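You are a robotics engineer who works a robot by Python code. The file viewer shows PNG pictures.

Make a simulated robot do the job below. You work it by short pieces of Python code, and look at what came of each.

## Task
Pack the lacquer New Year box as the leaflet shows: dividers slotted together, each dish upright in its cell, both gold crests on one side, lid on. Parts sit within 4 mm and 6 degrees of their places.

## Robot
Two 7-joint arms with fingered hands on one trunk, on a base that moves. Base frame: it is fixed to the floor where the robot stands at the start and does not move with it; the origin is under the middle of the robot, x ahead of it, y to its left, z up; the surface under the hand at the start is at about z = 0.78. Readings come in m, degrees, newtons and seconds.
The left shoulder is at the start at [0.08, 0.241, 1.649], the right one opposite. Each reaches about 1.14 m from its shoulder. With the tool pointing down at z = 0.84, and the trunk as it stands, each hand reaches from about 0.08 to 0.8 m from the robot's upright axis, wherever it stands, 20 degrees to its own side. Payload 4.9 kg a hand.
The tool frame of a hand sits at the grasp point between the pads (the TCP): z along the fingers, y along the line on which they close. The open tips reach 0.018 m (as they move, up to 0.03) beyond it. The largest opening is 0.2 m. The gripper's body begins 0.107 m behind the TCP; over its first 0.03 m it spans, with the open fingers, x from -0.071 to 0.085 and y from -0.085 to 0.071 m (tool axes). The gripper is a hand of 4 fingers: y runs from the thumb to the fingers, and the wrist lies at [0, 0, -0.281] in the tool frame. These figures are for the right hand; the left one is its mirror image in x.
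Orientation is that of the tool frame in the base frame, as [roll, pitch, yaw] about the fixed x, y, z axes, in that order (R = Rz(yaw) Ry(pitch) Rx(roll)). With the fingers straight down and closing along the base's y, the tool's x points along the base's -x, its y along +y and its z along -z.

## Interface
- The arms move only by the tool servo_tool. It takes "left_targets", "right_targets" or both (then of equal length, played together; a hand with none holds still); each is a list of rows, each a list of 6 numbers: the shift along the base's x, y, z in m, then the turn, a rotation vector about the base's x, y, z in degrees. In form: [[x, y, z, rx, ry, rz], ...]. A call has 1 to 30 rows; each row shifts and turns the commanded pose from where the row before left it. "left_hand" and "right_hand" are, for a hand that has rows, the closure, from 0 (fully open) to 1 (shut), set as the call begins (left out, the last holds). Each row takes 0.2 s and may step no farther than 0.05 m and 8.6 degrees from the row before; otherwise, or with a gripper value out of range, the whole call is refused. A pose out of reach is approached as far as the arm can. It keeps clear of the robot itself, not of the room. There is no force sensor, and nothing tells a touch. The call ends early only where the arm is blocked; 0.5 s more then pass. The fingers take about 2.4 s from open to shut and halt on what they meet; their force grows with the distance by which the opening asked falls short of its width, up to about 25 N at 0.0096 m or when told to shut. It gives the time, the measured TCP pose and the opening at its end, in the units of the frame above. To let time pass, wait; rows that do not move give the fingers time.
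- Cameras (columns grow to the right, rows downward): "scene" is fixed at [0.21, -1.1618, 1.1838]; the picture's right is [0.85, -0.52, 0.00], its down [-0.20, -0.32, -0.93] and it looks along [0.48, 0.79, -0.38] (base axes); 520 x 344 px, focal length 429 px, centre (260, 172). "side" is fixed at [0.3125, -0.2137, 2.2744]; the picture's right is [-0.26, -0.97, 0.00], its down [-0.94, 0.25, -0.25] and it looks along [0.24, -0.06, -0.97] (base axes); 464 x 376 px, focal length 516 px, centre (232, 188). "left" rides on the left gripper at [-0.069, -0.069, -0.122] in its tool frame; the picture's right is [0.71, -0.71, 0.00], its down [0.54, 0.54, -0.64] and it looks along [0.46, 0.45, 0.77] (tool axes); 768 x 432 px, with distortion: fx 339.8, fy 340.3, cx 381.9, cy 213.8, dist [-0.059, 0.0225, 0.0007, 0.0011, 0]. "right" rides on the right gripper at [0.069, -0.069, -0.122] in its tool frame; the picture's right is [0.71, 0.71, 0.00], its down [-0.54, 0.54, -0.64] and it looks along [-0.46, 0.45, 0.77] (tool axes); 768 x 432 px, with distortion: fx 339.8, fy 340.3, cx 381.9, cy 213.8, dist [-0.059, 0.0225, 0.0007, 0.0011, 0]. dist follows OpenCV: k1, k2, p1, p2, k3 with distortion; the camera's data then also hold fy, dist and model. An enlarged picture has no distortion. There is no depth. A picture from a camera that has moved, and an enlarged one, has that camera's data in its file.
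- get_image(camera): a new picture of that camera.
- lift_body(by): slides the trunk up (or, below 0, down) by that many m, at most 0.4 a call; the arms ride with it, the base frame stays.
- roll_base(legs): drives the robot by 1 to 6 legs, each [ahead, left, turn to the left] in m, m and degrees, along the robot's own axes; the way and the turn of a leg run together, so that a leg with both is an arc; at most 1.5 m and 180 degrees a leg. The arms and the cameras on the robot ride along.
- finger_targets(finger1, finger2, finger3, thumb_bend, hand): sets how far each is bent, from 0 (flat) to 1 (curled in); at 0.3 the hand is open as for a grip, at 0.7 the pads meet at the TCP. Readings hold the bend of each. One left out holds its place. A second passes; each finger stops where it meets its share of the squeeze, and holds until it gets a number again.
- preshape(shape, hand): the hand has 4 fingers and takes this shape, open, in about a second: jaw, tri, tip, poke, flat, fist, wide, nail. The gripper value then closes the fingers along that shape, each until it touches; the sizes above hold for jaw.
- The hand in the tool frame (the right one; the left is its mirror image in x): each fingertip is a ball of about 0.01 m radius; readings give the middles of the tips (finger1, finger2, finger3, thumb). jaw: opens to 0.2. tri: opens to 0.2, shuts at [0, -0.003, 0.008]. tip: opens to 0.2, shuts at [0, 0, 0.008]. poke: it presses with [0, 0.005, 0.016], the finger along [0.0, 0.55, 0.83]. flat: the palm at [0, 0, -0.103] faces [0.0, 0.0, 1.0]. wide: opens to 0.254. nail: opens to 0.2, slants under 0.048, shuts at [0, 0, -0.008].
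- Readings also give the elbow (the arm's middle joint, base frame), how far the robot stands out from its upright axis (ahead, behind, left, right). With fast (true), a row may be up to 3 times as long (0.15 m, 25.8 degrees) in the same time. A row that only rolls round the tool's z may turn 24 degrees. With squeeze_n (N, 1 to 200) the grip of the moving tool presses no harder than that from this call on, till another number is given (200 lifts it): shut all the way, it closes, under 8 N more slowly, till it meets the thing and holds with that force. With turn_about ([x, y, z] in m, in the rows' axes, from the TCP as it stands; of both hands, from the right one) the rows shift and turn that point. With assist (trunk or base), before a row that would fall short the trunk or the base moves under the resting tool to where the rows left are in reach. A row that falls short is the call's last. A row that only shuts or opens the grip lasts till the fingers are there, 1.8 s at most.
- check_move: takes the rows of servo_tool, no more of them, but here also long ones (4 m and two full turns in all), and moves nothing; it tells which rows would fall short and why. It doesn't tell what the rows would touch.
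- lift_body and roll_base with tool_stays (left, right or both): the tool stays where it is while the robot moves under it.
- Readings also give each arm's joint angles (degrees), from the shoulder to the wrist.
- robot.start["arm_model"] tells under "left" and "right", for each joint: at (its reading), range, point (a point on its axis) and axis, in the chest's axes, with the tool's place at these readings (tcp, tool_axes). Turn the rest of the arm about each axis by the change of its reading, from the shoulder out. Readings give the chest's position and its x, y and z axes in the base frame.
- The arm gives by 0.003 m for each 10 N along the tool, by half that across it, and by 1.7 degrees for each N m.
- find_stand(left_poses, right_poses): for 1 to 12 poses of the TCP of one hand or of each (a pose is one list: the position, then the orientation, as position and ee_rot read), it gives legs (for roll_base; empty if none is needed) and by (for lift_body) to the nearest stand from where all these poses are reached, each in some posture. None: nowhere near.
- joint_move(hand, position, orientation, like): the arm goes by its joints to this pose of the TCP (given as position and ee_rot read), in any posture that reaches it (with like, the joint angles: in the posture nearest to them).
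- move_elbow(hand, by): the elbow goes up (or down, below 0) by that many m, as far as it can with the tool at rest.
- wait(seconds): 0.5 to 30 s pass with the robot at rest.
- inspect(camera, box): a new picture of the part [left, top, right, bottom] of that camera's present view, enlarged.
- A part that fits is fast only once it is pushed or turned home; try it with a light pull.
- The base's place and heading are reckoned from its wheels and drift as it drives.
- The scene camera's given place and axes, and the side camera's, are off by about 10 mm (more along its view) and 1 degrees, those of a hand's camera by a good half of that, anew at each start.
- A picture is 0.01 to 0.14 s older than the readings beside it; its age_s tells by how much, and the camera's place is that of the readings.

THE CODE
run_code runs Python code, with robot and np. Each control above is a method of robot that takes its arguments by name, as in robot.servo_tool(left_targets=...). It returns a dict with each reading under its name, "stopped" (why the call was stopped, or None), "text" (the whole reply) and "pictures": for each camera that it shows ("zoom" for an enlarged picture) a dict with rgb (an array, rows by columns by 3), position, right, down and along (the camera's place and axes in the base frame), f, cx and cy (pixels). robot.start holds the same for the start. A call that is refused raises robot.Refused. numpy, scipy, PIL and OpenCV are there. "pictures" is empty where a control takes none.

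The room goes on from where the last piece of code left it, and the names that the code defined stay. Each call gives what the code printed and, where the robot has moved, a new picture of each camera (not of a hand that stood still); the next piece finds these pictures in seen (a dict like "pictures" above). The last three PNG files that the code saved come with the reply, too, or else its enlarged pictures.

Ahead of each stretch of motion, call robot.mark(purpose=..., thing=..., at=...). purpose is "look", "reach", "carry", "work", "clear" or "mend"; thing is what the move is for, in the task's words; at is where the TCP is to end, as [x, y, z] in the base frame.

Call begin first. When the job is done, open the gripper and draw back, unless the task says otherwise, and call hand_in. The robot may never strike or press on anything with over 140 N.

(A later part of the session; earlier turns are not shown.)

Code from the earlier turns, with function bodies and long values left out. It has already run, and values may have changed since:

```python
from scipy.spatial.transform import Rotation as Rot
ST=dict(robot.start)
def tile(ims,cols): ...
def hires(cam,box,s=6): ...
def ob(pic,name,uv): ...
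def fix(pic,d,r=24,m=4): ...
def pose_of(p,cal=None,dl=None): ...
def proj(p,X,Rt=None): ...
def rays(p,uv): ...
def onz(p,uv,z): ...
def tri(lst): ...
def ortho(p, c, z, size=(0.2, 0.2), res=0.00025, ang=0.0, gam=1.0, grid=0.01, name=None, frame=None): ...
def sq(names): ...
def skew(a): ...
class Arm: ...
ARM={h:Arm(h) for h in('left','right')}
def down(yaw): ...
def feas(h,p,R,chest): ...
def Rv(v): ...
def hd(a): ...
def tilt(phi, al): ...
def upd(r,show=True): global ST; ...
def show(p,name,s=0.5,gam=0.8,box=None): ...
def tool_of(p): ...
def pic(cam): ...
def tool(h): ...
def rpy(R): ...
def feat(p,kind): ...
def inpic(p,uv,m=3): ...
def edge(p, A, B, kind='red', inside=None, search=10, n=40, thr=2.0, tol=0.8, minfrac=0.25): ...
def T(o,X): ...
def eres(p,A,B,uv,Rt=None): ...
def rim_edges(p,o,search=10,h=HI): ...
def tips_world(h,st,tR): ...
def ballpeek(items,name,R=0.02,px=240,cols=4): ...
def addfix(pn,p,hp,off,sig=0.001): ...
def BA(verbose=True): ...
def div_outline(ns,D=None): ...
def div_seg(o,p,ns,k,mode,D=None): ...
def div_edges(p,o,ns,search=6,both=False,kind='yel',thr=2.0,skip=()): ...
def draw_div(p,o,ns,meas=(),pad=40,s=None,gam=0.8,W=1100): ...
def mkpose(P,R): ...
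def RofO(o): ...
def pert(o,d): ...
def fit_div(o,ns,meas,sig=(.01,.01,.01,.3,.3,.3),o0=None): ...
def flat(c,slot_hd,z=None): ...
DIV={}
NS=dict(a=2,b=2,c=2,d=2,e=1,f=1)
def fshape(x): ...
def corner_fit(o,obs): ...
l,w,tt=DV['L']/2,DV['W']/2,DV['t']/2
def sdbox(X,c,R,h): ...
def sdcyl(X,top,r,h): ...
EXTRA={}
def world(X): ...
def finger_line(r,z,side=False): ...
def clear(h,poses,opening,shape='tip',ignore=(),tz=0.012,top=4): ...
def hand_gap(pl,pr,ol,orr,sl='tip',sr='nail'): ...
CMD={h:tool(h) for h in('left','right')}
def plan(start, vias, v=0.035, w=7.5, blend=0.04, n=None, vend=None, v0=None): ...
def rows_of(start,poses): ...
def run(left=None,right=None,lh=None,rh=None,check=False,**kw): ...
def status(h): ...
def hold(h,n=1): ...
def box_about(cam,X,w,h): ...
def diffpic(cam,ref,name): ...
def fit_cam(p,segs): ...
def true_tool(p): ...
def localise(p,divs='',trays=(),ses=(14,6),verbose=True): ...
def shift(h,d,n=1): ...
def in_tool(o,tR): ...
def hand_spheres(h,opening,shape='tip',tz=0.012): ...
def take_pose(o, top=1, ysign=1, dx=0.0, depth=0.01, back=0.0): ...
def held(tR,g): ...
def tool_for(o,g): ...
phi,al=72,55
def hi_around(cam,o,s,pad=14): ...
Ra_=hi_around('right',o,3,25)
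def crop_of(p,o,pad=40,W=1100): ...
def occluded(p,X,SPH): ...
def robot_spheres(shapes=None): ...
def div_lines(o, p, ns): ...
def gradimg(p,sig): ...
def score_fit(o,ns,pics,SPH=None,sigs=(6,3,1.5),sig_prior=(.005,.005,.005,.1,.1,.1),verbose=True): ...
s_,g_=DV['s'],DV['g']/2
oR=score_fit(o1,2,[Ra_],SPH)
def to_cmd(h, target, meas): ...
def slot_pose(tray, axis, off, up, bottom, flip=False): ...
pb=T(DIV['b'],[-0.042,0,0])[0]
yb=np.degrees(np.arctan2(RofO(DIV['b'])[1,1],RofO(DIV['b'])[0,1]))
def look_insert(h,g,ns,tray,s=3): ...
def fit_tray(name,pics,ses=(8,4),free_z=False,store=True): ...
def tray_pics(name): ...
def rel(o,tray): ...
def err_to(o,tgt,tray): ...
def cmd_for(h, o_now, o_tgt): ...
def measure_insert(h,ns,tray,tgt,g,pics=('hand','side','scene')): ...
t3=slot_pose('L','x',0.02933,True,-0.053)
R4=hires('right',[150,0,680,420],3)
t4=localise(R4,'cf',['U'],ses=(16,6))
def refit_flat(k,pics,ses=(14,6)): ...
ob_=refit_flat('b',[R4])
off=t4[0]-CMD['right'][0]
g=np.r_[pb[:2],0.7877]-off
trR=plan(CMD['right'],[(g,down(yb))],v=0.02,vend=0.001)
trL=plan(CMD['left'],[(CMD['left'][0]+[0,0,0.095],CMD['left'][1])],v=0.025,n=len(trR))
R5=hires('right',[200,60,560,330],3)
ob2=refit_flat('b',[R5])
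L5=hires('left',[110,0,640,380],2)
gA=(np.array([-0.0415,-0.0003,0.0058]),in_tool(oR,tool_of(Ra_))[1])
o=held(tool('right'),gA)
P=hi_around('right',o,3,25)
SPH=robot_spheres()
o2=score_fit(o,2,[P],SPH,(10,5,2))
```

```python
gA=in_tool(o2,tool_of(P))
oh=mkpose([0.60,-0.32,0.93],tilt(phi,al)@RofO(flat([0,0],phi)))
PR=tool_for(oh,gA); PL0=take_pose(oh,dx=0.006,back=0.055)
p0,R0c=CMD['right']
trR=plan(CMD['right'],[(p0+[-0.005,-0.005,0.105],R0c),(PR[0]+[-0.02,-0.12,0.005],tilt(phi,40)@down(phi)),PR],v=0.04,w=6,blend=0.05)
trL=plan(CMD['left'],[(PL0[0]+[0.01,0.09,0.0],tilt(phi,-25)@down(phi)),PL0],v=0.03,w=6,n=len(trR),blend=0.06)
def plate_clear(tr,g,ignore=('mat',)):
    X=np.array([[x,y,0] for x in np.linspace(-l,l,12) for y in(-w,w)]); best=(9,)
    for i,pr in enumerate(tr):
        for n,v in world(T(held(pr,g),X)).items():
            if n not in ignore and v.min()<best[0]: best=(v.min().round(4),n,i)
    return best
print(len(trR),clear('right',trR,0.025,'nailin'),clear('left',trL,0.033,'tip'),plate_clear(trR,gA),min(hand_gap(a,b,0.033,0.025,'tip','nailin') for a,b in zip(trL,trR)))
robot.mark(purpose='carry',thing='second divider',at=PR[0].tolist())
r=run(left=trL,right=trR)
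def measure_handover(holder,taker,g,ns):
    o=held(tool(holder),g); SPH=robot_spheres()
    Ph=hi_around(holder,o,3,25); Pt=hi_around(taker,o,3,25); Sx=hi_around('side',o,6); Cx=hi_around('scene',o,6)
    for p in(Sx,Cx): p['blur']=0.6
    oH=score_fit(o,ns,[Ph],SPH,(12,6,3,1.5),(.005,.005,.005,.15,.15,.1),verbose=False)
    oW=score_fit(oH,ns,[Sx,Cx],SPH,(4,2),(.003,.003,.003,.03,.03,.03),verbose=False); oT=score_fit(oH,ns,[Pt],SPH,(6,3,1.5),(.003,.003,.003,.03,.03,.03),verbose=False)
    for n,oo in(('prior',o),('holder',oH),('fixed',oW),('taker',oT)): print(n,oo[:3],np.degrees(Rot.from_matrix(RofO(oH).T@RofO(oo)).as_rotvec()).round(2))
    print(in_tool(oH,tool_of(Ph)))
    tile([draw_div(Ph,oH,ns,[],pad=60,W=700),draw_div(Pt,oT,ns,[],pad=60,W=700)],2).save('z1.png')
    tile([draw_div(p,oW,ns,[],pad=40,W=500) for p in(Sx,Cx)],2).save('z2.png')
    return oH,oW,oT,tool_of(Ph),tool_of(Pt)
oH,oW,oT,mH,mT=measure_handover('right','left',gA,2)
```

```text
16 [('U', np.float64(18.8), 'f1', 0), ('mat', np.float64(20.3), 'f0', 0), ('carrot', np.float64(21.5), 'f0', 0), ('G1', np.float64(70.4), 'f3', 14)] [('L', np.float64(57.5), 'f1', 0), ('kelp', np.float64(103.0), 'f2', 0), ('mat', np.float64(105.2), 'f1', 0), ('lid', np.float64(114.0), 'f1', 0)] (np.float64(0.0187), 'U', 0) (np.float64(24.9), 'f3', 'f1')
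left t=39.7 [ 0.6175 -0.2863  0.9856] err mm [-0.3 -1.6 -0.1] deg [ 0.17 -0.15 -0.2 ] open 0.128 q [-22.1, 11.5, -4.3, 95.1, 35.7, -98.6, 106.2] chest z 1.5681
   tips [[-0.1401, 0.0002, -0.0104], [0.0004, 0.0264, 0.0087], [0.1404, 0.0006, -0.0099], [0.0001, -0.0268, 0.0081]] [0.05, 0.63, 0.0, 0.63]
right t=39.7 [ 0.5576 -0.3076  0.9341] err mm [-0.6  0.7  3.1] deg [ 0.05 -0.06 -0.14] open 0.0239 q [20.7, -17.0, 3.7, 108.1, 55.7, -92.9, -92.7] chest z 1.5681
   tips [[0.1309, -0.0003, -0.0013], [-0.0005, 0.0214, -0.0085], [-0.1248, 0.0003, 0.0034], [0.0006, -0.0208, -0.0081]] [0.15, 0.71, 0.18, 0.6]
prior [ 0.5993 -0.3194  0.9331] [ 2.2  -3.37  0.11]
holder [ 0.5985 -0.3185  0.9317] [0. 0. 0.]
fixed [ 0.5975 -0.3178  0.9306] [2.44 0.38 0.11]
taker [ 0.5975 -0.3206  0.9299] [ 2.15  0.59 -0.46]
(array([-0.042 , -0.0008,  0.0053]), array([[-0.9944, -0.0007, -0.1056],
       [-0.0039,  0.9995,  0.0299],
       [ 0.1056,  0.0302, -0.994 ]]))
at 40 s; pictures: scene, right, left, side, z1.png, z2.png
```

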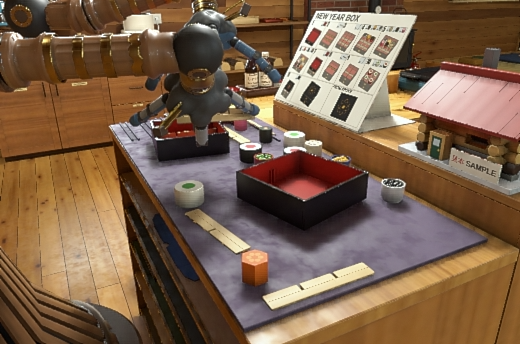

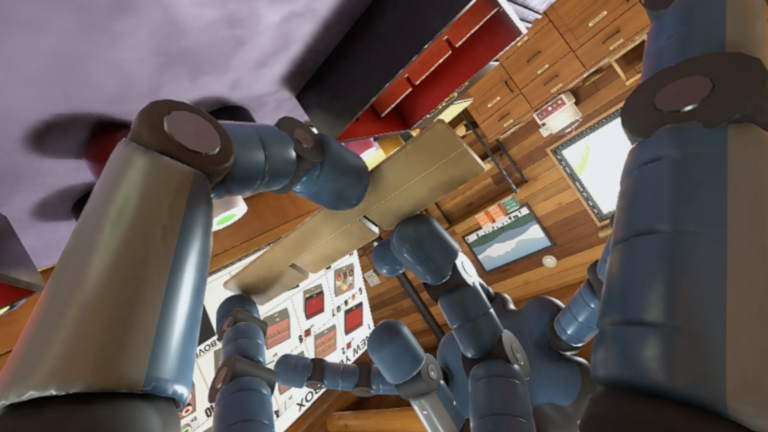

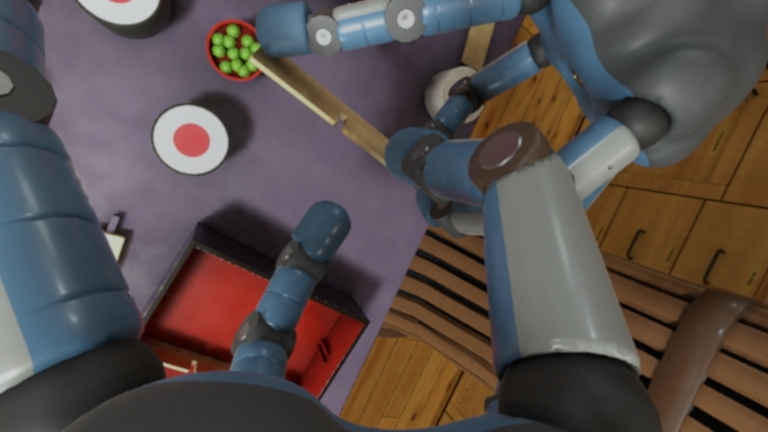

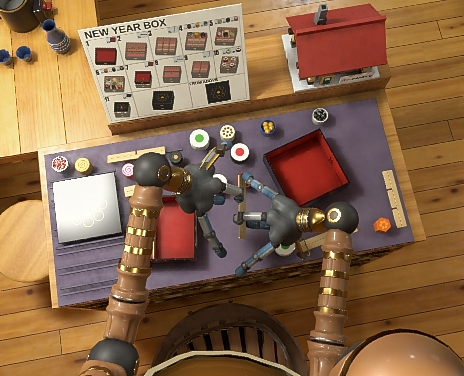

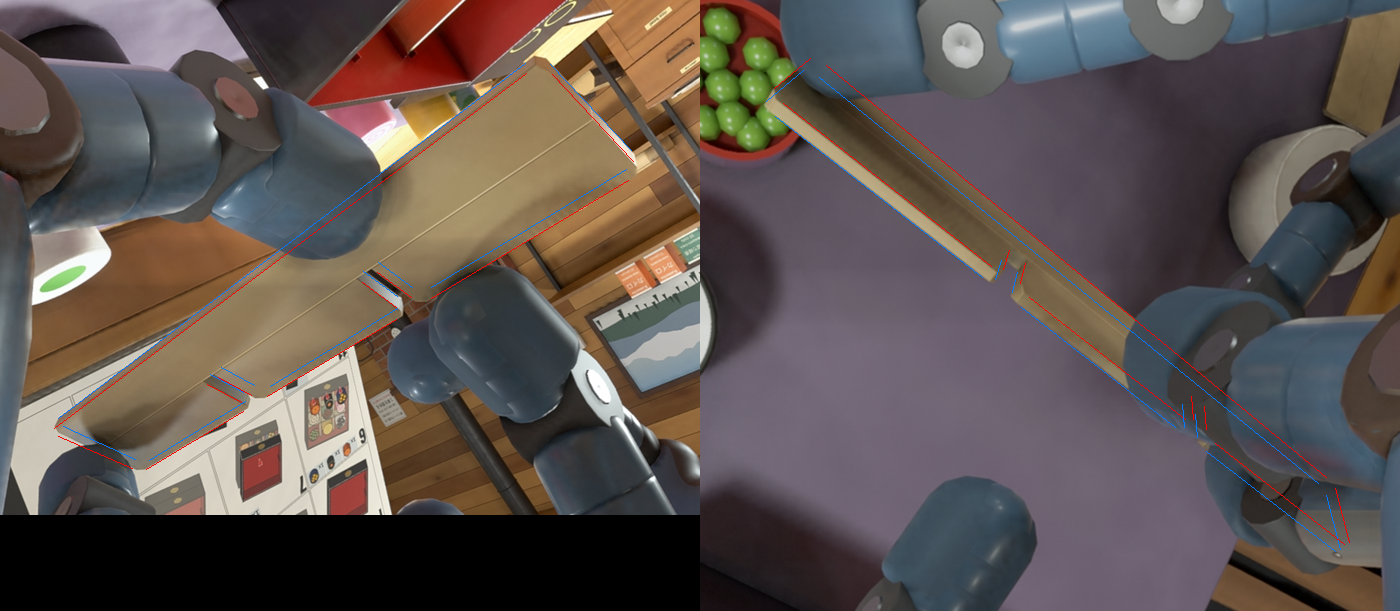

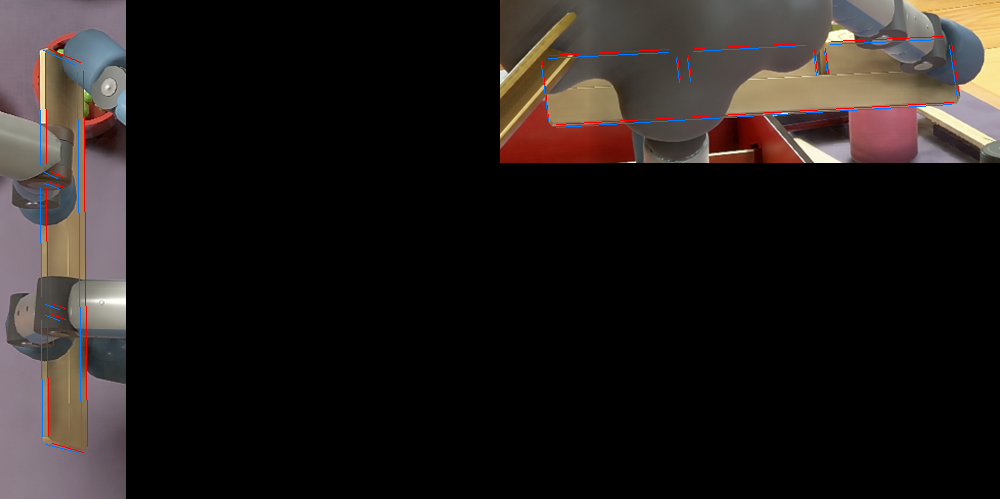

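```python
def avg_pose(a,b,k=0.5):
    return mkpose(a[:3]*(1-k)+b[:3]*k,RofO(a)@Rot.from_rotvec(k*Rot.from_matrix(RofO(a).T@RofO(b)).as_rotvec()).as_matrix())
oU=avg_pose(oT,oW); oU[:3]=oT[:3]
PL=take_pose(oU,dx=0.003,depth=0.008); PLb=take_pose(oU,dx=0.003,depth=0.008,back=0.028)
print(hand_gap(PL,mH,0.033,0.025,'tip','nailin'))
robot.mark(purpose='reach',thing='second divider',at=PL[0].tolist())
r=run(left=plan(CMD['left'],[to_cmd('left',PLb,mT),to_cmd('left',PL,mT)],v=0.02,w=4,blend=0.012,vend=0.001))
Pt=hi_around('left',oU,3,25); SPH=robot_spheres(); o3=score_fit(oU,2,[Pt],SPH,verbose=False); g3=in_tool(o3,tool_of(Pt)); print(g3)
if abs(g3[0][1])<0.003 and abs(g3[0][2]-0.015)<0.004:
    r=upd(robot.finger_targets(finger2=0.76,thumb_bend=0.76,hand='left')); status('left')
    Pt=hi_around('left',o3,3,25); SPH=robot_spheres(); o3=score_fit(o3,2,[Pt],SPH,(3,1.5),verbose=False); gL=in_tool(o3,tool_of(Pt)); print(gL)
draw_div(Pt,o3,2,[],pad=90,W=800).save('z1.png')
```

```text
(np.float64(8.7), 'f0', 'f0')
left t=41.0 [ 0.6011 -0.313   0.9431] err mm [-2.3 -1.4  0.9] deg [-0.02  0.11  0.06] open 0.128 q [-24.4, 10.8, -5.2, 89.8, 35.4, -92.2, 109.6] chest z 1.5681
   tips [[-0.1401, 0.0002, -0.0104], [0.0004, 0.0264, 0.0087], [0.1404, 0.0006, -0.0099], [0.0001, -0.0268, 0.0081]] [0.05, 0.63, 0.0, 0.63]
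(array([0.003 , 0.0005, 0.0153]), array([[-0.9999, -0.0114, -0.0015],
       [ 0.0016, -0.0055, -1.    ],
       [ 0.0114, -0.9999,  0.0056]]))
left t=42.3 [ 0.6011 -0.3129  0.9435] err mm [-2.3 -1.3  1.3] deg [-0.    0.05  0.12] open 0.1254 q [-24.5, 10.8, -5.2, 89.9, 35.4, -92.2, 109.7] chest z 1.5681
   tips [[-0.1401, 0.0002, -0.0104], [-0.0005, 0.0169, 0.0081], [0.1404, 0.0006, -0.0099], [-0.0005, -0.0011, 0.0041]] [0.05, 0.67, 0.0, 0.7]
(array([-0.0024,  0.0088,  0.0171]), array([[-0.995 ,  0.0759, -0.0645],
       [ 0.0688,  0.0559, -0.9961],
       [-0.072 , -0.9955, -0.0609]]))
at 42 s; pictures: scene, left, side, z1.png
```

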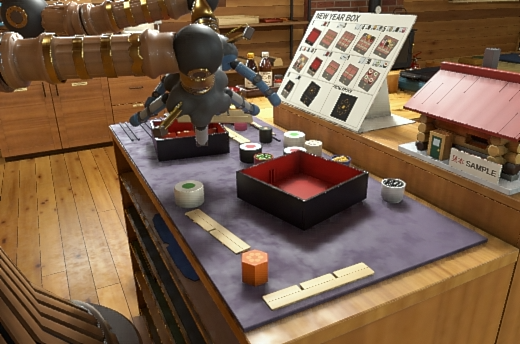

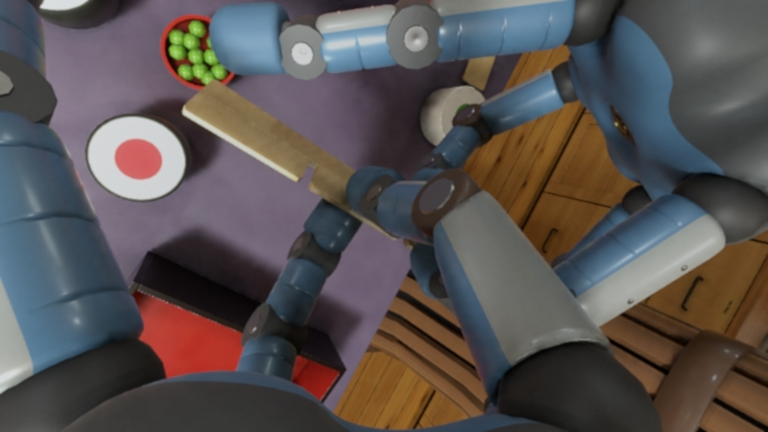

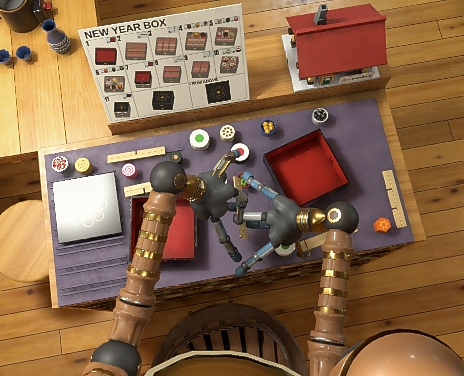

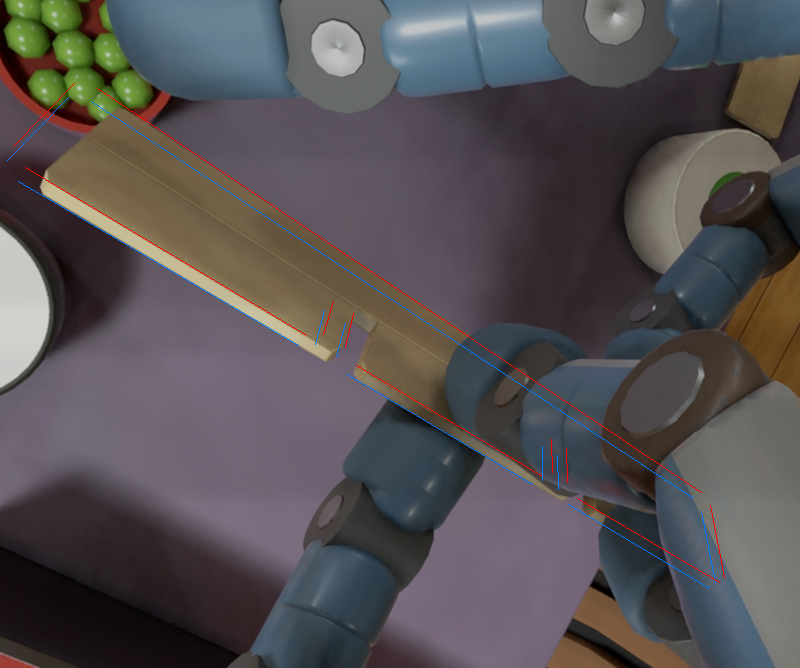

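```python
status('right')
f_=crop_of(Pt,o3,90,800)
o4,res=corner_fit(oU,[(Pt,[l,w-.002,tt],f_(44,172)),(Pt,[l-.002,w,-tt],f_(48,199)),(Pt,[l-.001,-w+.001,tt],f_(120,114)),(Pt,[s_+g_+.002,w,-tt],f_(327,361)),(Pt,[s_-g_-.002,w,-tt],f_(360,383)),(Pt,[s_-g_,0,tt],f_(376,322)),(Pt,[-s_+g_+.002,w,-tt],f_(566,499))]); print(res.round(1))
Ph=hi_around('right',o4,3,35); Sx=hi_around('side',o4,6); Cx=hi_around('scene',o4,6); Sx['blur']=Cx['blur']=0.6
o5=score_fit(o4,2,[Pt],SPH,verbose=False); o6=score_fit(o5,2,[Pt,Ph,Sx,Cx],SPH,(6,3),verbose=False)
print(in_tool(o5,tool_of(Pt)));print(in_tool(o6,tool_of(Pt)));print(in_tool(o6,tool_of(Ph)))
tile([draw_div(Ph,o6,2,[],pad=60,W=800),draw_div(Pt,o5,2,[],pad=60,W=800)],2).save('z1.png')
tile([draw_div(p,o6,2,[],pad=40,W=600) for p in(Sx,Cx)],2).save('z2.png')
```

```text
right t=42.3 [ 0.5576 -0.3078  0.9341] err mm [-0.6  0.5  3.1] deg [ 0.03 -0.06 -0.14] open 0.0236 q [20.7, -16.9, 3.6, 108.1, 55.7, -92.9, -92.7] chest z 1.5681
   tips [[0.1309, -0.0003, -0.0013], [-0.0004, 0.0217, -0.0086], [-0.1248, 0.0003, 0.0034], [0.0006, -0.0208, -0.0081]] [0.15, 0.71, 0.18, 0.6]
[ 1.   0.2 -2.7  0.1  0.7  0.5 -3.8 -1.5  4.8 -0.2  2.4  1.2 -2.1 -0.3]
(array([0.0032, 0.0087, 0.0181]), array([[-0.994 ,  0.0247, -0.1065],
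       [ 0.1081,  0.0766, -0.9912],
       [-0.0163, -0.9968, -0.0788]]))
(array([0.0021, 0.007 , 0.015 ]), array([[-0.9931, -0.005 , -0.1169],
       [ 0.1165,  0.0499, -0.9919],
       [ 0.0108, -0.9987, -0.049 ]]))
(array([-0.0398, -0.0023,  0.0105]), array([[-0.9719, -0.0057, -0.2352],
       [-0.0161,  0.999 ,  0.042 ],
       [ 0.2347,  0.0446, -0.971 ]]))
at 42 s; pictures: z1.png, z2.png
```

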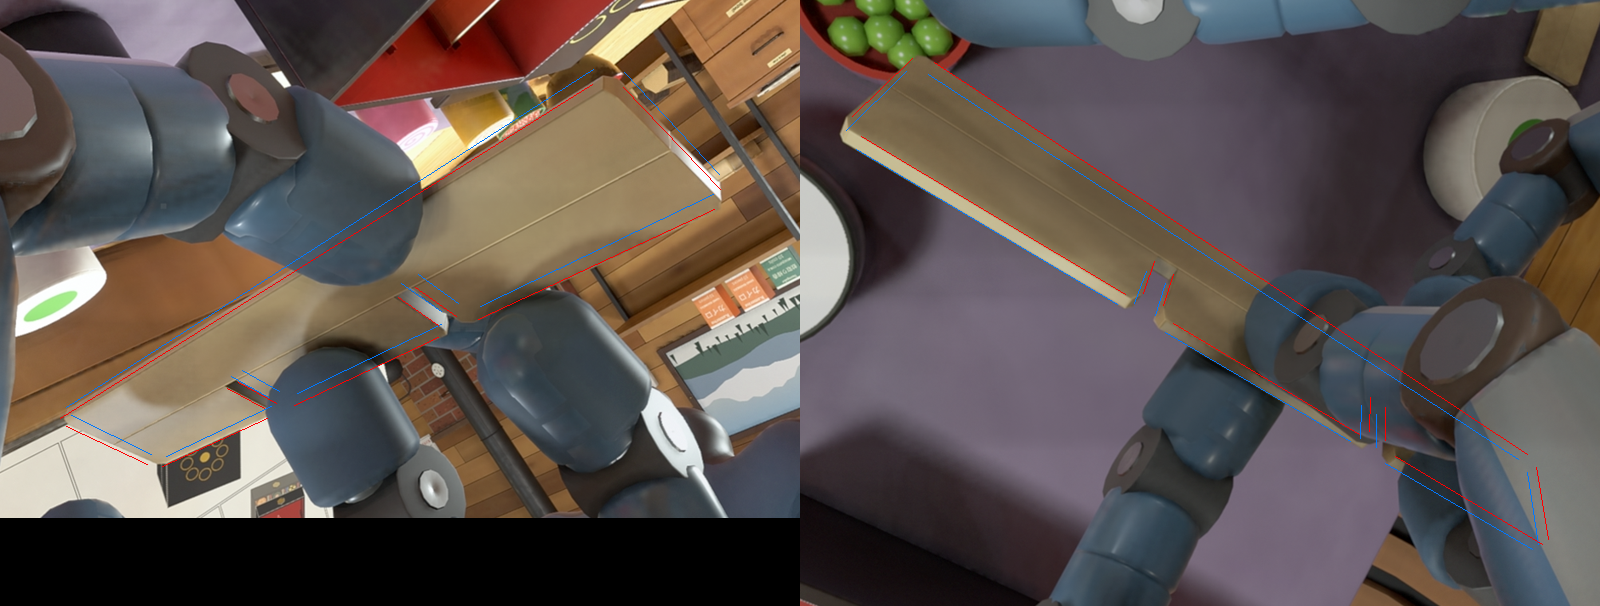

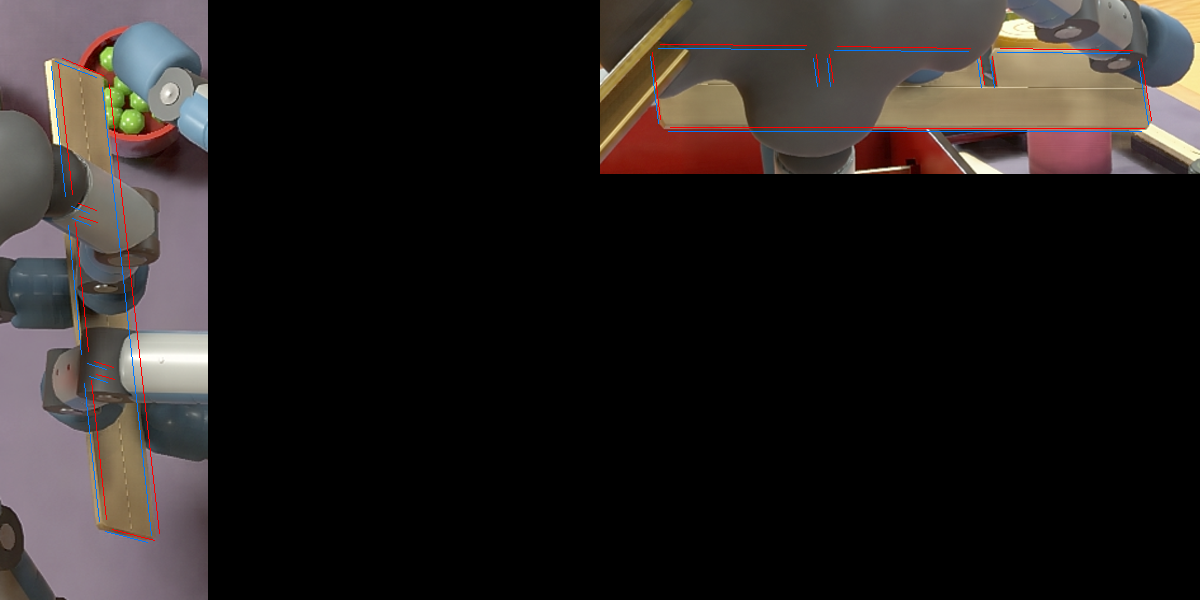

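```python
robot.mark(purpose='mend',thing='second divider',at=CMD['left'][0].tolist())
r=upd(robot.finger_targets(finger2=0.76,thumb_bend=0.722,hand='left')); status('left'); status('right')
Pt=hi_around('left',o3,3,35); SPH=robot_spheres()
Ph=hi_around('right',o4,3,35); Sx=hi_around('side',o4,6); Cx=hi_around('scene',o4,6); Sx['blur']=Cx['blur']=0.6
tile([draw_div(Ph,oH,2,[],pad=60,W=800),draw_div(Pt,oU,2,[],pad=90,W=800)],2).save('z1.png')
tile([draw_div(p,oW,2,[],pad=40,W=600) for p in(Sx,Cx)],2).save('z2.png')
```

```text
left t=43.6 [ 0.6011 -0.3128  0.9432] err mm [-2.3 -1.2  1. ] deg [-0.04  0.03  0.07] open 0.1262 q [-24.4, 10.8, -5.2, 89.8, 35.4, -92.2, 109.6] chest z 1.5681
   tips [[-0.1401, 0.0002, -0.0104], [-0.0003, 0.0052, 0.003], [0.1404, 0.0006, -0.0099], [0.0001, -0.0121, 0.0092]] [0.05, 0.73, 0.0, 0.7]
right t=43.6 [ 0.5575 -0.3079  0.9344] err mm [-0.7  0.4  3.3] deg [ 0.08 -0.1  -0.15] open 0.0035 q [20.7, -17.0, 3.7, 108.2, 55.8, -92.9, -92.7] chest z 1.5681
   tips [[0.1396, -0.0001, -0.0071], [0.0004, 0.0106, -0.0085], [-0.1438, -0.0004, -0.0113], [0.0004, -0.0125, -0.0077]] [0.0, 0.74, 0.0, 0.64]
at 44 s; pictures: scene, right, side, z1.png, z2.png
```

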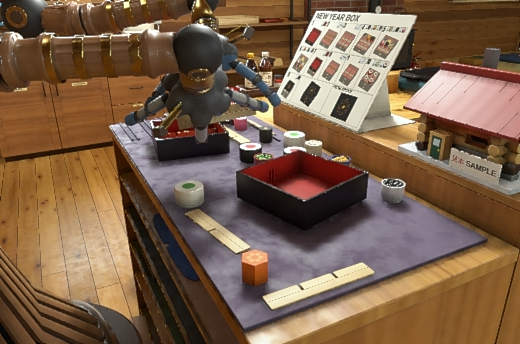

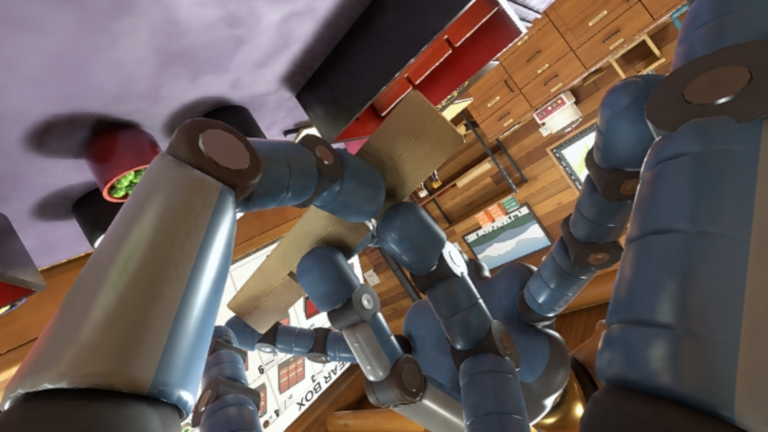

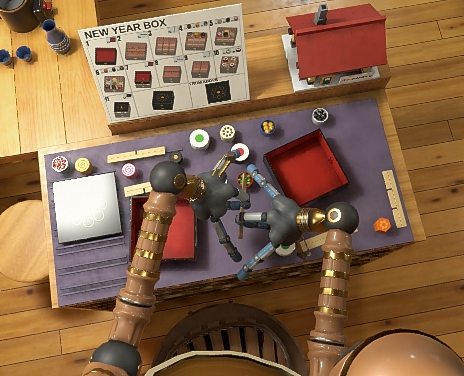

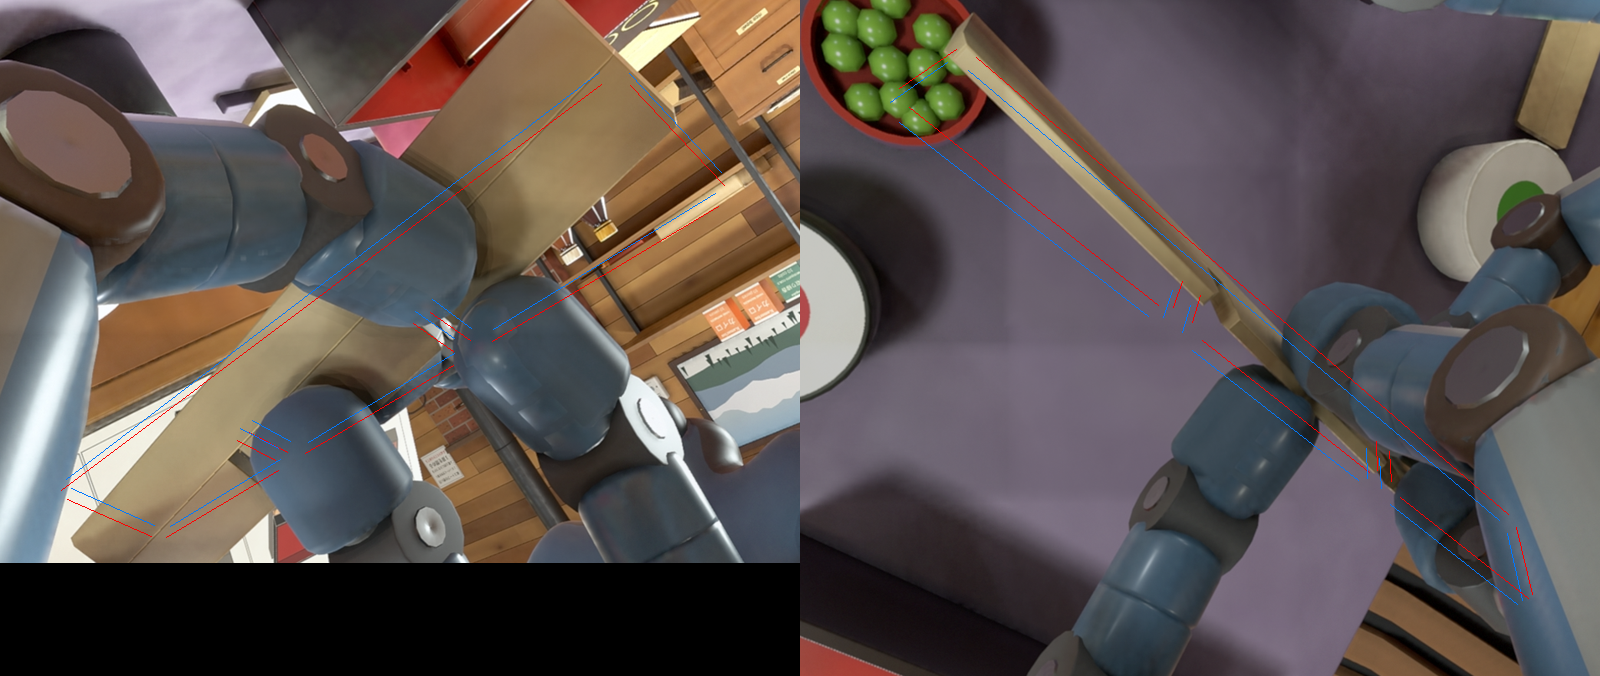

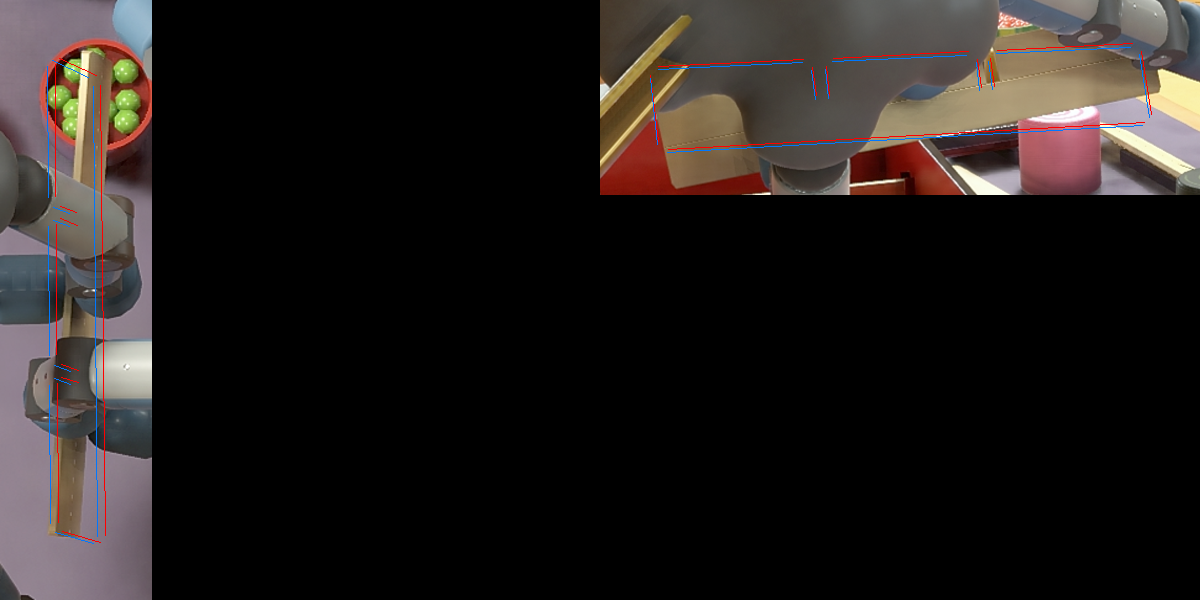

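```python
fR=crop_of(Ph,oH,60,800); fL=crop_of(Pt,oU,90,800); fS=crop_of(Sx,oW,40,600); fC=crop_of(Cx,oW,40,600)
o4,res=corner_fit(oU,[(Ph,[l-.001,-w+.001,tt],fR(72,540)),(Ph,[-l+.001,w-.001,tt],fR(676,122)),(Ph,[s_+g_,0,tt],fR(229,459)),(Pt,[l-.001,w-.001,-tt],fL(146,44)),(Pt,[s_+g_+.002,w,-tt],fL(398,300)),(Sx,[l,w,-tt],fS(82,53)),(Sx,[-l,w,-tt],fS(50,531)),(Sx,[-l,-w,tt],fS(80,536)),(Cx,[-l+.001,-w+.001,tt],fC(76,188)),(Cx,[l-.001,-w+.001,tt],fC(559,92))]); print(res.round(1))
o6=score_fit(o4,2,[Pt,Ph,Sx,Cx],SPH,(6,3),verbose=False)
gL=in_tool(o6,tool_of(Pt)); print(gL); print(in_tool(o6,tool_of(Ph)))
for h,p in(('left',Pt),('right',Ph)):
    print(h,'tips in plate frame',((tips_world(h,ST,tool_of(p))-o6[:3])@RofO(o6)*1000).round(1).tolist())
tile([draw_div(Ph,o6,2,[],pad=60,W=800),draw_div(Pt,o6,2,[],pad=60,W=800)],2).save('z1.png')
tile([draw_div(p,o6,2,[],pad=40,W=600) for p in(Sx,Cx)],2).save('z2.png')
```

```text
[-0.2 -0.7  1.7 -0.9 -2.2  1.2 -0.2  1.8 -2.  -1.6  4.4 -4.1  1.2  3.3 -1.8  2.   0.6 -0.3  0.1 -3.8]
(array([-0.0004,  0.0013,  0.0148]), array([[-0.9825,  0.1628,  0.09  ],
       [-0.1534, -0.4351, -0.8872],
       [-0.1053, -0.8855,  0.4525]]))
(array([-0.0429, -0.0026,  0.0056]), array([[-0.9945,  0.1037, -0.0133],
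       [ 0.0983,  0.8844, -0.4562],
       [-0.0355, -0.4551, -0.8898]]))
left tips in plate frame [[140.1, 0.1, -23.0], [0.5, 8.8, -8.8], [-135.7, 45.1, 2.1], [2.1, 10.9, 9.4]]
right tips in plate frame [[-180.9, 26.9, 7.7], [-41.3, 22.6, 5.9], [101.1, -0.9, 15.4], [-43.6, 1.8, 15.8]]
at 44 s; pictures: z1.png, z2.png
```

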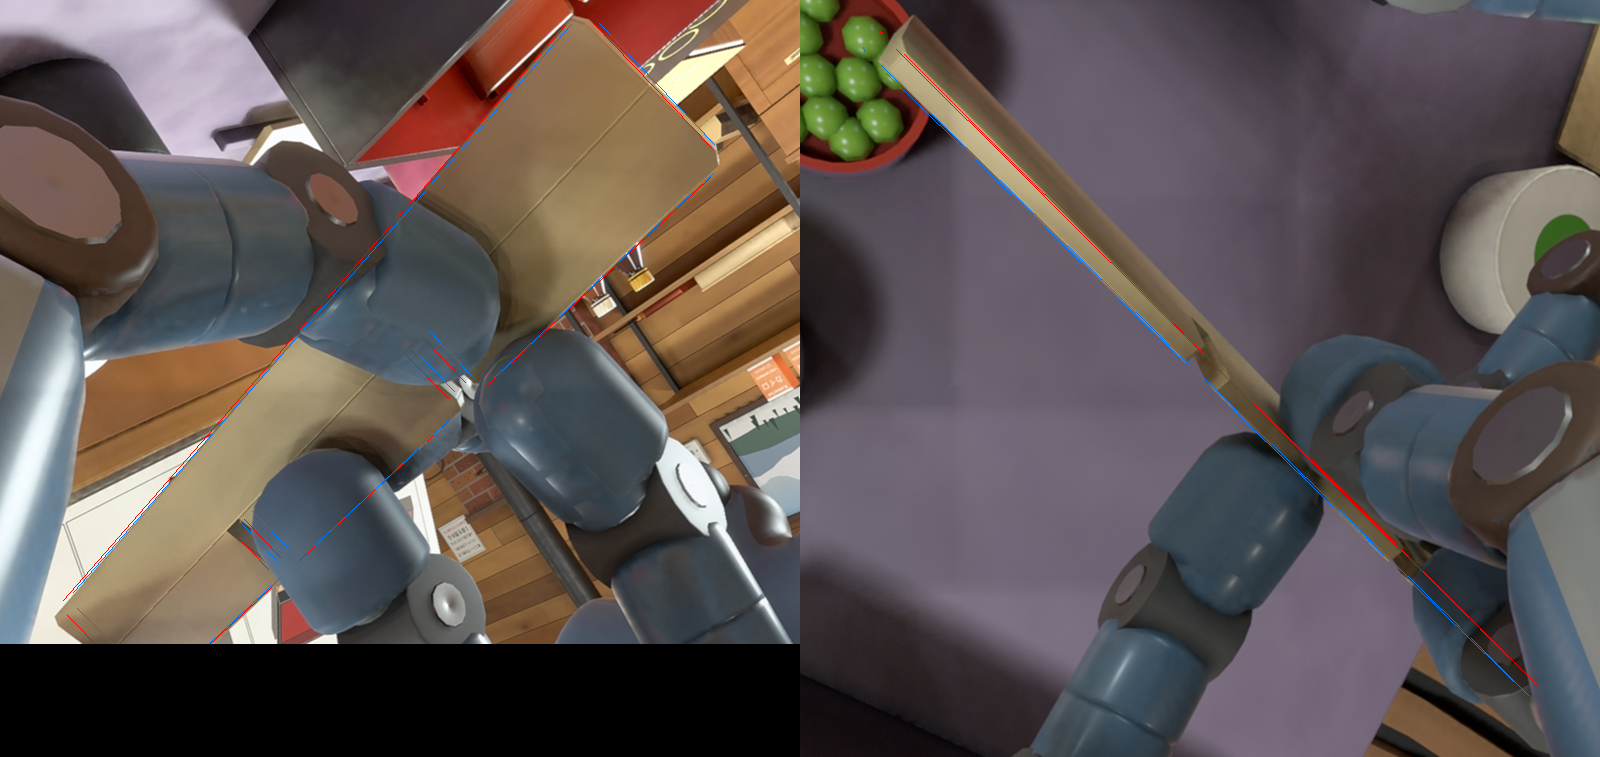

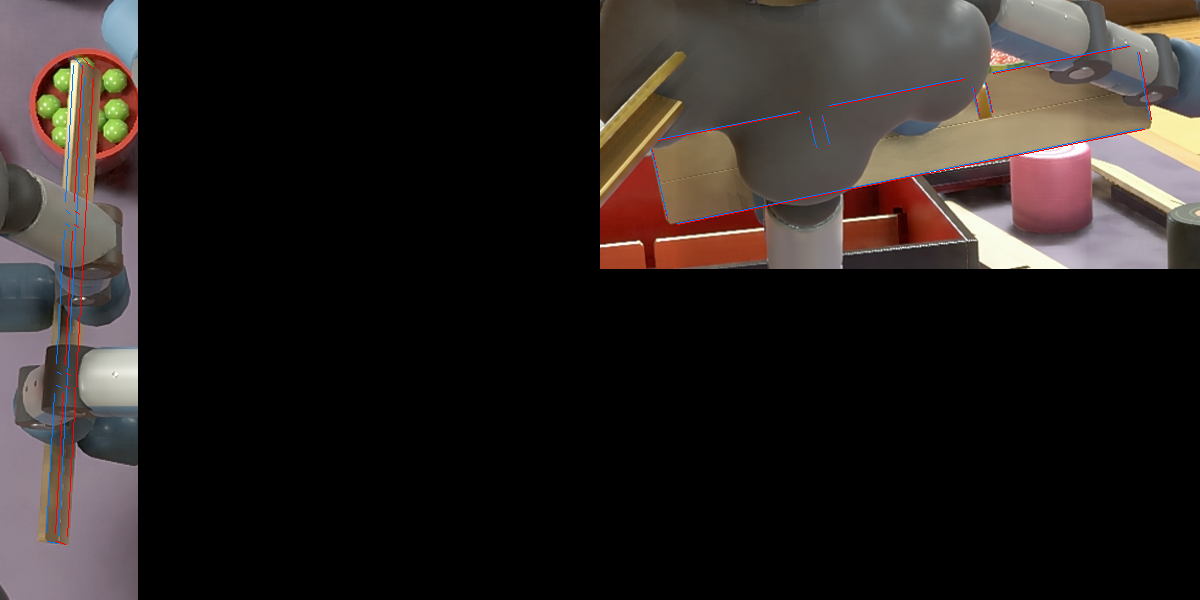

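```python
robot.mark(purpose='clear',thing='second divider',at=CMD['right'][0].tolist())
r=run(right=hold('right'),rh=0.79); status('left')
SPH=robot_spheres()
Pt=hi_around('left',o6,3,35); Ph=hi_around('right',o6,3,35); Sx=hi_around('side',o6,6); Cx=hi_around('scene',o6,6); Sx['blur']=Cx['blur']=0.6
o7=score_fit(o6,2,[Pt,Ph,Sx,Cx],SPH,(12,6,3),sig_prior=(.005,.005,.005,.2,.1,.1),verbose=False)
gL=in_tool(o7,tool_of(Pt)); print(gL)
for h,p in(('left',Pt),('right',Ph)):
    print(h,'tips in plate frame',((tips_world(h,ST,tool_of(p))-o7[:3])@RofO(o7)*1000).round(1).tolist())
tile([draw_div(Ph,o7,2,[],pad=60,W=800),draw_div(Pt,o7,2,[],pad=60,W=800)],2).save('z1.png')
```

```text
right t=44.5 [ 0.5576 -0.3079  0.9343] err mm [-0.6  0.4  3.2] deg [ 0.08 -0.09 -0.14] open 0.042 q [20.7, -16.9, 3.7, 108.1, 55.8, -92.9, -92.7] chest z 1.5681
   tips [[0.1458, 0.0006, -0.0133], [0.0001, 0.0303, -0.0078], [-0.1443, 0.0, -0.0116], [0.0003, -0.0307, -0.0078]] [0.0, 0.67, 0.0, 0.57]
left t=44.5 [ 0.6011 -0.3128  0.9433] err mm [-2.3 -1.2  1.1] deg [-0.04  0.05  0.09] open 0.1257 q [-24.4, 10.8, -5.2, 89.9, 35.4, -92.2, 109.6] chest z 1.5681
   tips [[-0.1401, 0.0002, -0.0104], [-0.0004, 0.0069, 0.0022], [0.1404, 0.0006, -0.0099], [0.0004, -0.0092, 0.0086]] [0.05, 0.72, 0.0, 0.7]
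(array([-0.    ,  0.0024,  0.0144]), array([[-0.9871,  0.1513,  0.053 ],
       [-0.1032, -0.3469, -0.9322],
       [-0.1227, -0.9256,  0.358 ]]))
left tips in plate frame [[141.5, 2.5, -14.2], [1.4, 9.7, -8.6], [-135.4, 44.4, 0.4], [1.5, 9.5, 8.8]]
right tips in plate frame [[-186.9, 28.9, 6.8], [-38.7, 39.4, -0.9], [101.1, -2.0, 21.8], [-46.0, -17.0, 21.2]]
at 45 s; pictures: scene, right, side, z1.png
```

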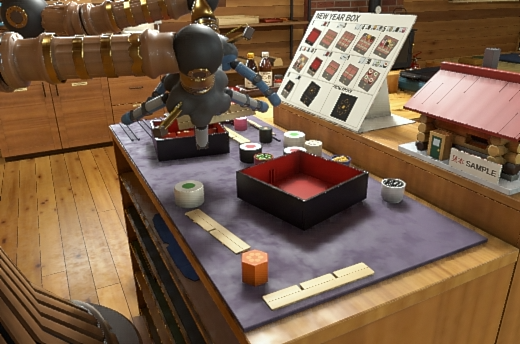

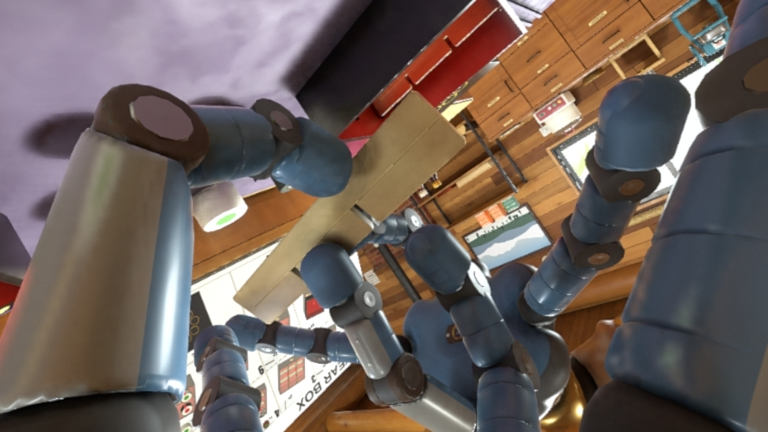

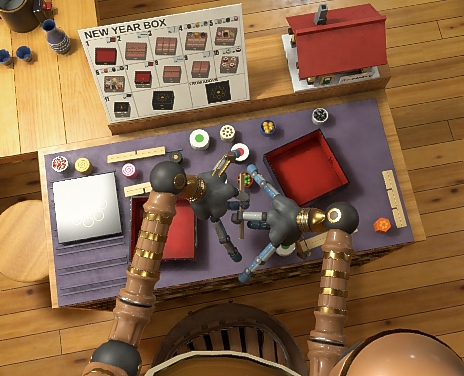

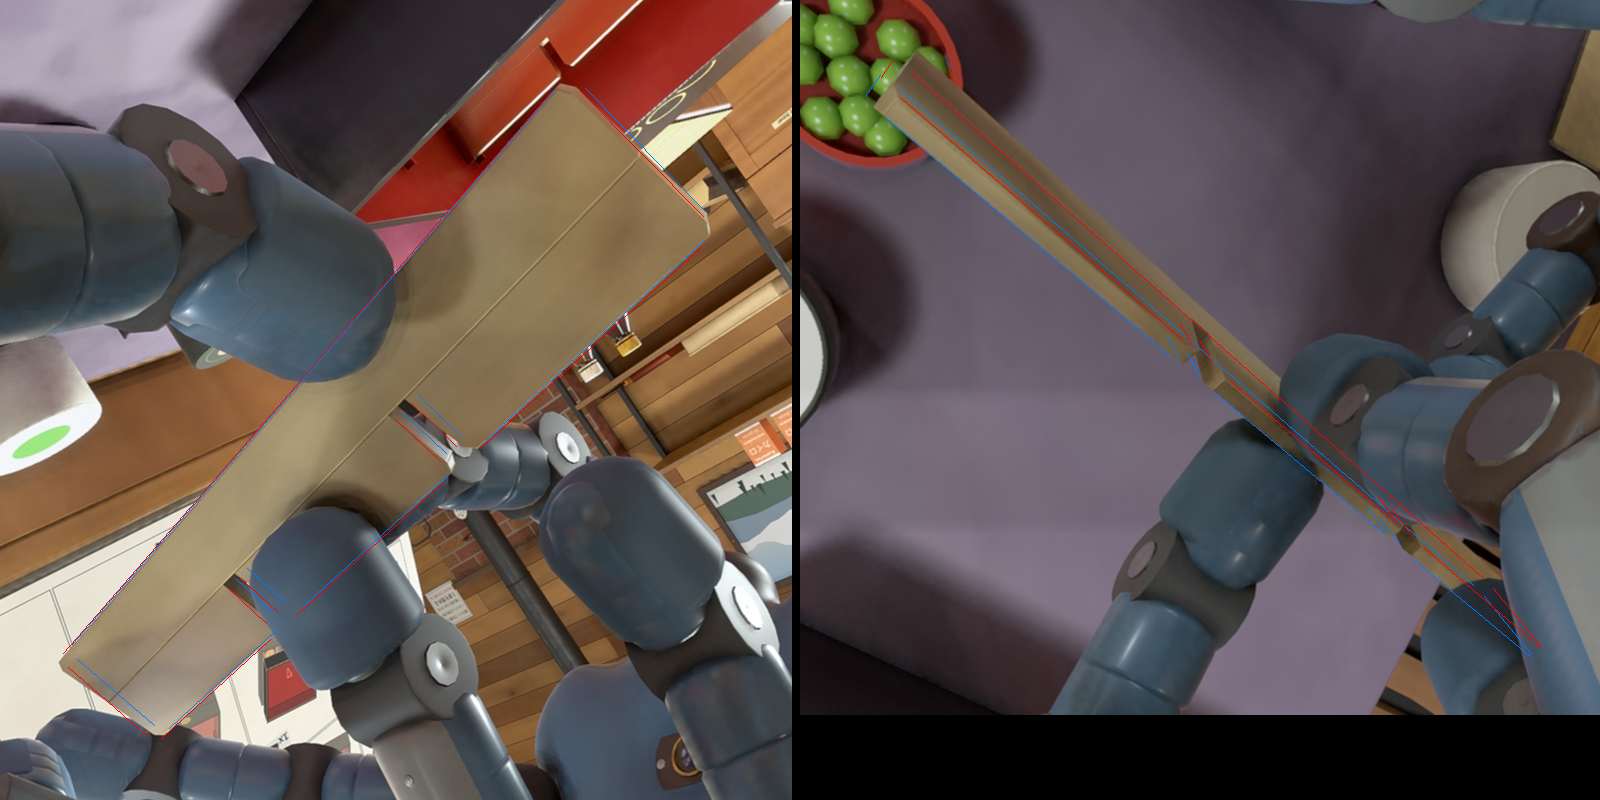

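```python
def divbox(n,o): EXTRA[n]=(o[:3].copy(),RofO(o),np.array([l,w,tt]))
for k in 'cdef': divbox('div_'+k,DIV[k])
divbox('in1',t3)
for bot in(0.008,-0.043,-0.048,-0.053):
    tg=slot_pose('L','x',-0.02933,True,bot); Pz=tool_for(tg,gL); print(bot,Pz[0],rpy(Pz[1]),clear('left',[Pz],0.0,'tip',tz=0.005,top=5),clear('left',[Pz],0.025,'tip',tz=0.008,top=2))
ch=np.array(ST['chest position']); print(feas('left',*Pz,ch))
oc=DIV['c']; pc=T(oc,[0.042,0,0])[0]; yc=np.degrees(np.arctan2(RofO(oc)[1,1],RofO(oc)[0,1]))-180
for dx in(0.042,-0.042):
    print(dx,clear('right',[(np.r_[T(oc,[dx,0,0])[0][:2],0.789],down(yc))],0.042,'nail',top=5))
q=np.radians(ST['right_joint angles']); q[6]=np.radians(60); print(ARM['right'].ik(np.r_[pc[:2],0.79]-ch,down(yc),q)[1:],np.degrees(ARM['right'].ik(np.r_[pc[:2],0.79]-ch,down(yc),q)[0]))
```

```text
0.008 [ 0.61   -0.1293  0.883 ] [-159.455    -8.7043  169.1025] [('L', np.float64(45.7), 'f2', 0), ('kelp', np.float64(53.9), 'f2', 0), ('in1', np.float64(57.0), 'f1', 0), ('div_d', np.float64(59.8), 'f2', 0), ('mat', np.float64(70.9), 'f2', 0)] [('L', np.float64(41.2), 'f3', 0), ('in1', np.float64(44.8), 'f1', 0)]
-0.043 [ 0.61   -0.1293  0.832 ] [-159.455    -8.7043  169.1025] [('div_d', np.float64(8.8), 'f2', 0), ('L', np.float64(15.6), 'f2', 0), ('mat', np.float64(19.9), 'f2', 0), ('in1', np.float64(21.5), 'f1', 0), ('kelp', np.float64(37.8), 'f2', 0)] [('div_d', np.float64(8.8), 'f2', 0), ('in1', np.float64(11.7), 'f1', 0)]
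-0.048 [ 0.61   -0.1293  0.827 ] [-159.455    -8.7043  169.1025] [('div_d', np.float64(3.8), 'f2', 0), ('L', np.float64(12.4), 'f2', 0), ('mat', np.float64(14.9), 'f2', 0), ('in1', np.float64(16.8), 'f1', 0), ('kelp', np.float64(37.8), 'f2', 0)] [('div_d', np.float64(3.8), 'f2', 0), ('L', np.float64(7.0), 'f1', 0)]
-0.053 [ 0.61   -0.1293  0.822 ] [-159.455    -8.7043  169.1025] [('div_d', np.float64(-1.2), 'f2', 0), ('L', np.float64(9.1), 'f1', 0), ('mat', np.float64(9.9), 'f2', 0), ('in1', np.float64(12.1), 'f1', 0), ('kelp', np.float64(37.8), 'f2', 0)] [('div_d', np.float64(-1.2), 'f2', 0), ('L', np.float64(2.0), 'f1', 0)]
(np.float64(19.80915843320654), array([-12.1121,   6.9241,  -4.7495,  82.0419,  21.9717, -95.1908,  98.3148]), array([ 94.8879,  72.9241, 142.2505,  64.9581, 142.0283,  19.8092,  73.6852]))
0.042 [('mat', np.float64(-1.5), 'f1', 0), ('div_c', np.float64(4.3), 'f2', 0), ('carrot', np.float64(27.0), 'f2', 0), ('U', np.float64(44.8), 'f3', 0), ('div_f', np.float64(100.1), 'f3', 0)]
-0.042 [('mat', np.float64(-1.5), 'f1', 0), ('carrot', np.float64(-0.9), 'f3', 0), ('div_c', np.float64(4.4), 'f0', 0), ('div_f', np.float64(58.3), 'f3', 0), ('U', np.float64(75.0), 'cam', 0)]
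(np.float64(2.345554224350549e-16), array([ 82.2233,  81.2686, 119.5215,  69.2117, 156.9131,  29.9796, 127.7746])) [ 24.7767  15.2686  27.4785  71.2117  -7.0869 -85.0204  44.2254]
at 45 s; pictures: none, as the robot has not moved
```

```python
tgt=slot_pose('L','x',-0.02933,True,0.008); PLs=to_cmd('left',tool_for(tgt,gL),tool_of(Pt))
p0,R0c=CMD['right']
trR=plan(CMD['right'],[(p0-0.06*R0c[:,2],R0c),(np.array([0.56,-0.58,0.96]),down(10)),(np.r_[pc[:2],0.93],down(yc+20)),(np.r_[pc[:2],0.865],down(yc))],v=0.04,w=8.3,blend=0.04)
trL=hold('left',3)+plan(CMD['left'],[(PLs[0]+[0,0,0.04],PLs[1]),PLs],v=0.02,w=4,blend=0.04,n=min(len(trR)-3,18))
print(len(trR),len(trL),clear('right',trR,0.042,'nail'),clear('left',trL,0.003,'tip'),plate_clear(trL,gL),[hand_gap(a,b,0.003,0.042,'tip','nail') for a,b in list(zip(trL,trR))[:6]])
print(np.abs(np.array(rows_of(CMD['right'],trR))).max(0),np.linalg.norm(np.array(rows_of(CMD['right'],trR))[:,3:],axis=1).max())
run(left=trL,right=trR,check=True)
```

```text
27 21 [('carrot', np.float64(56.4), 'f2', 26), ('G1', np.float64(66.7), 'f3', 0), ('U', np.float64(67.8), 'f3', 26), ('div_c', np.float64(73.0), 'f1', 26)] [('L', np.float64(43.9), 'f3', 20), ('in1', np.float64(50.7), 'f1', 20), ('kelp', np.float64(51.9), 'f2', 20), ('div_d', np.float64(58.7), 'f2', 20)] (np.float64(0.0069), 'L', 20) [(np.float64(21.8), 'f3', 'f1'), (np.float64(23.1), 'f3', 'f1'), (np.float64(29.5), 'f3', 'f1'), (np.float64(38.4), 'f3', 'f1'), (np.float64(61.9), 'f3', 'f1'), (np.float64(91.4), 'f0', 'f0')]
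[0.0072 0.0315 0.0196 3.6241 4.5796 8.1745] 8.174459
every row is in reach
left fingertips at the last pose, as now bent (base frame): [[0.75, -0.152, 0.87], [0.613, -0.123, 0.877], [0.479, -0.099, 0.912], [0.61, -0.139, 0.877]]
right fingertips at the last pose, as now bent (base frame): [[0.719, -0.788, 0.879], [0.571, -0.806, 0.874], [0.43, -0.762, 0.877], [0.576, -0.744, 0.874]]
at 45 s; pictures: scene, side
```

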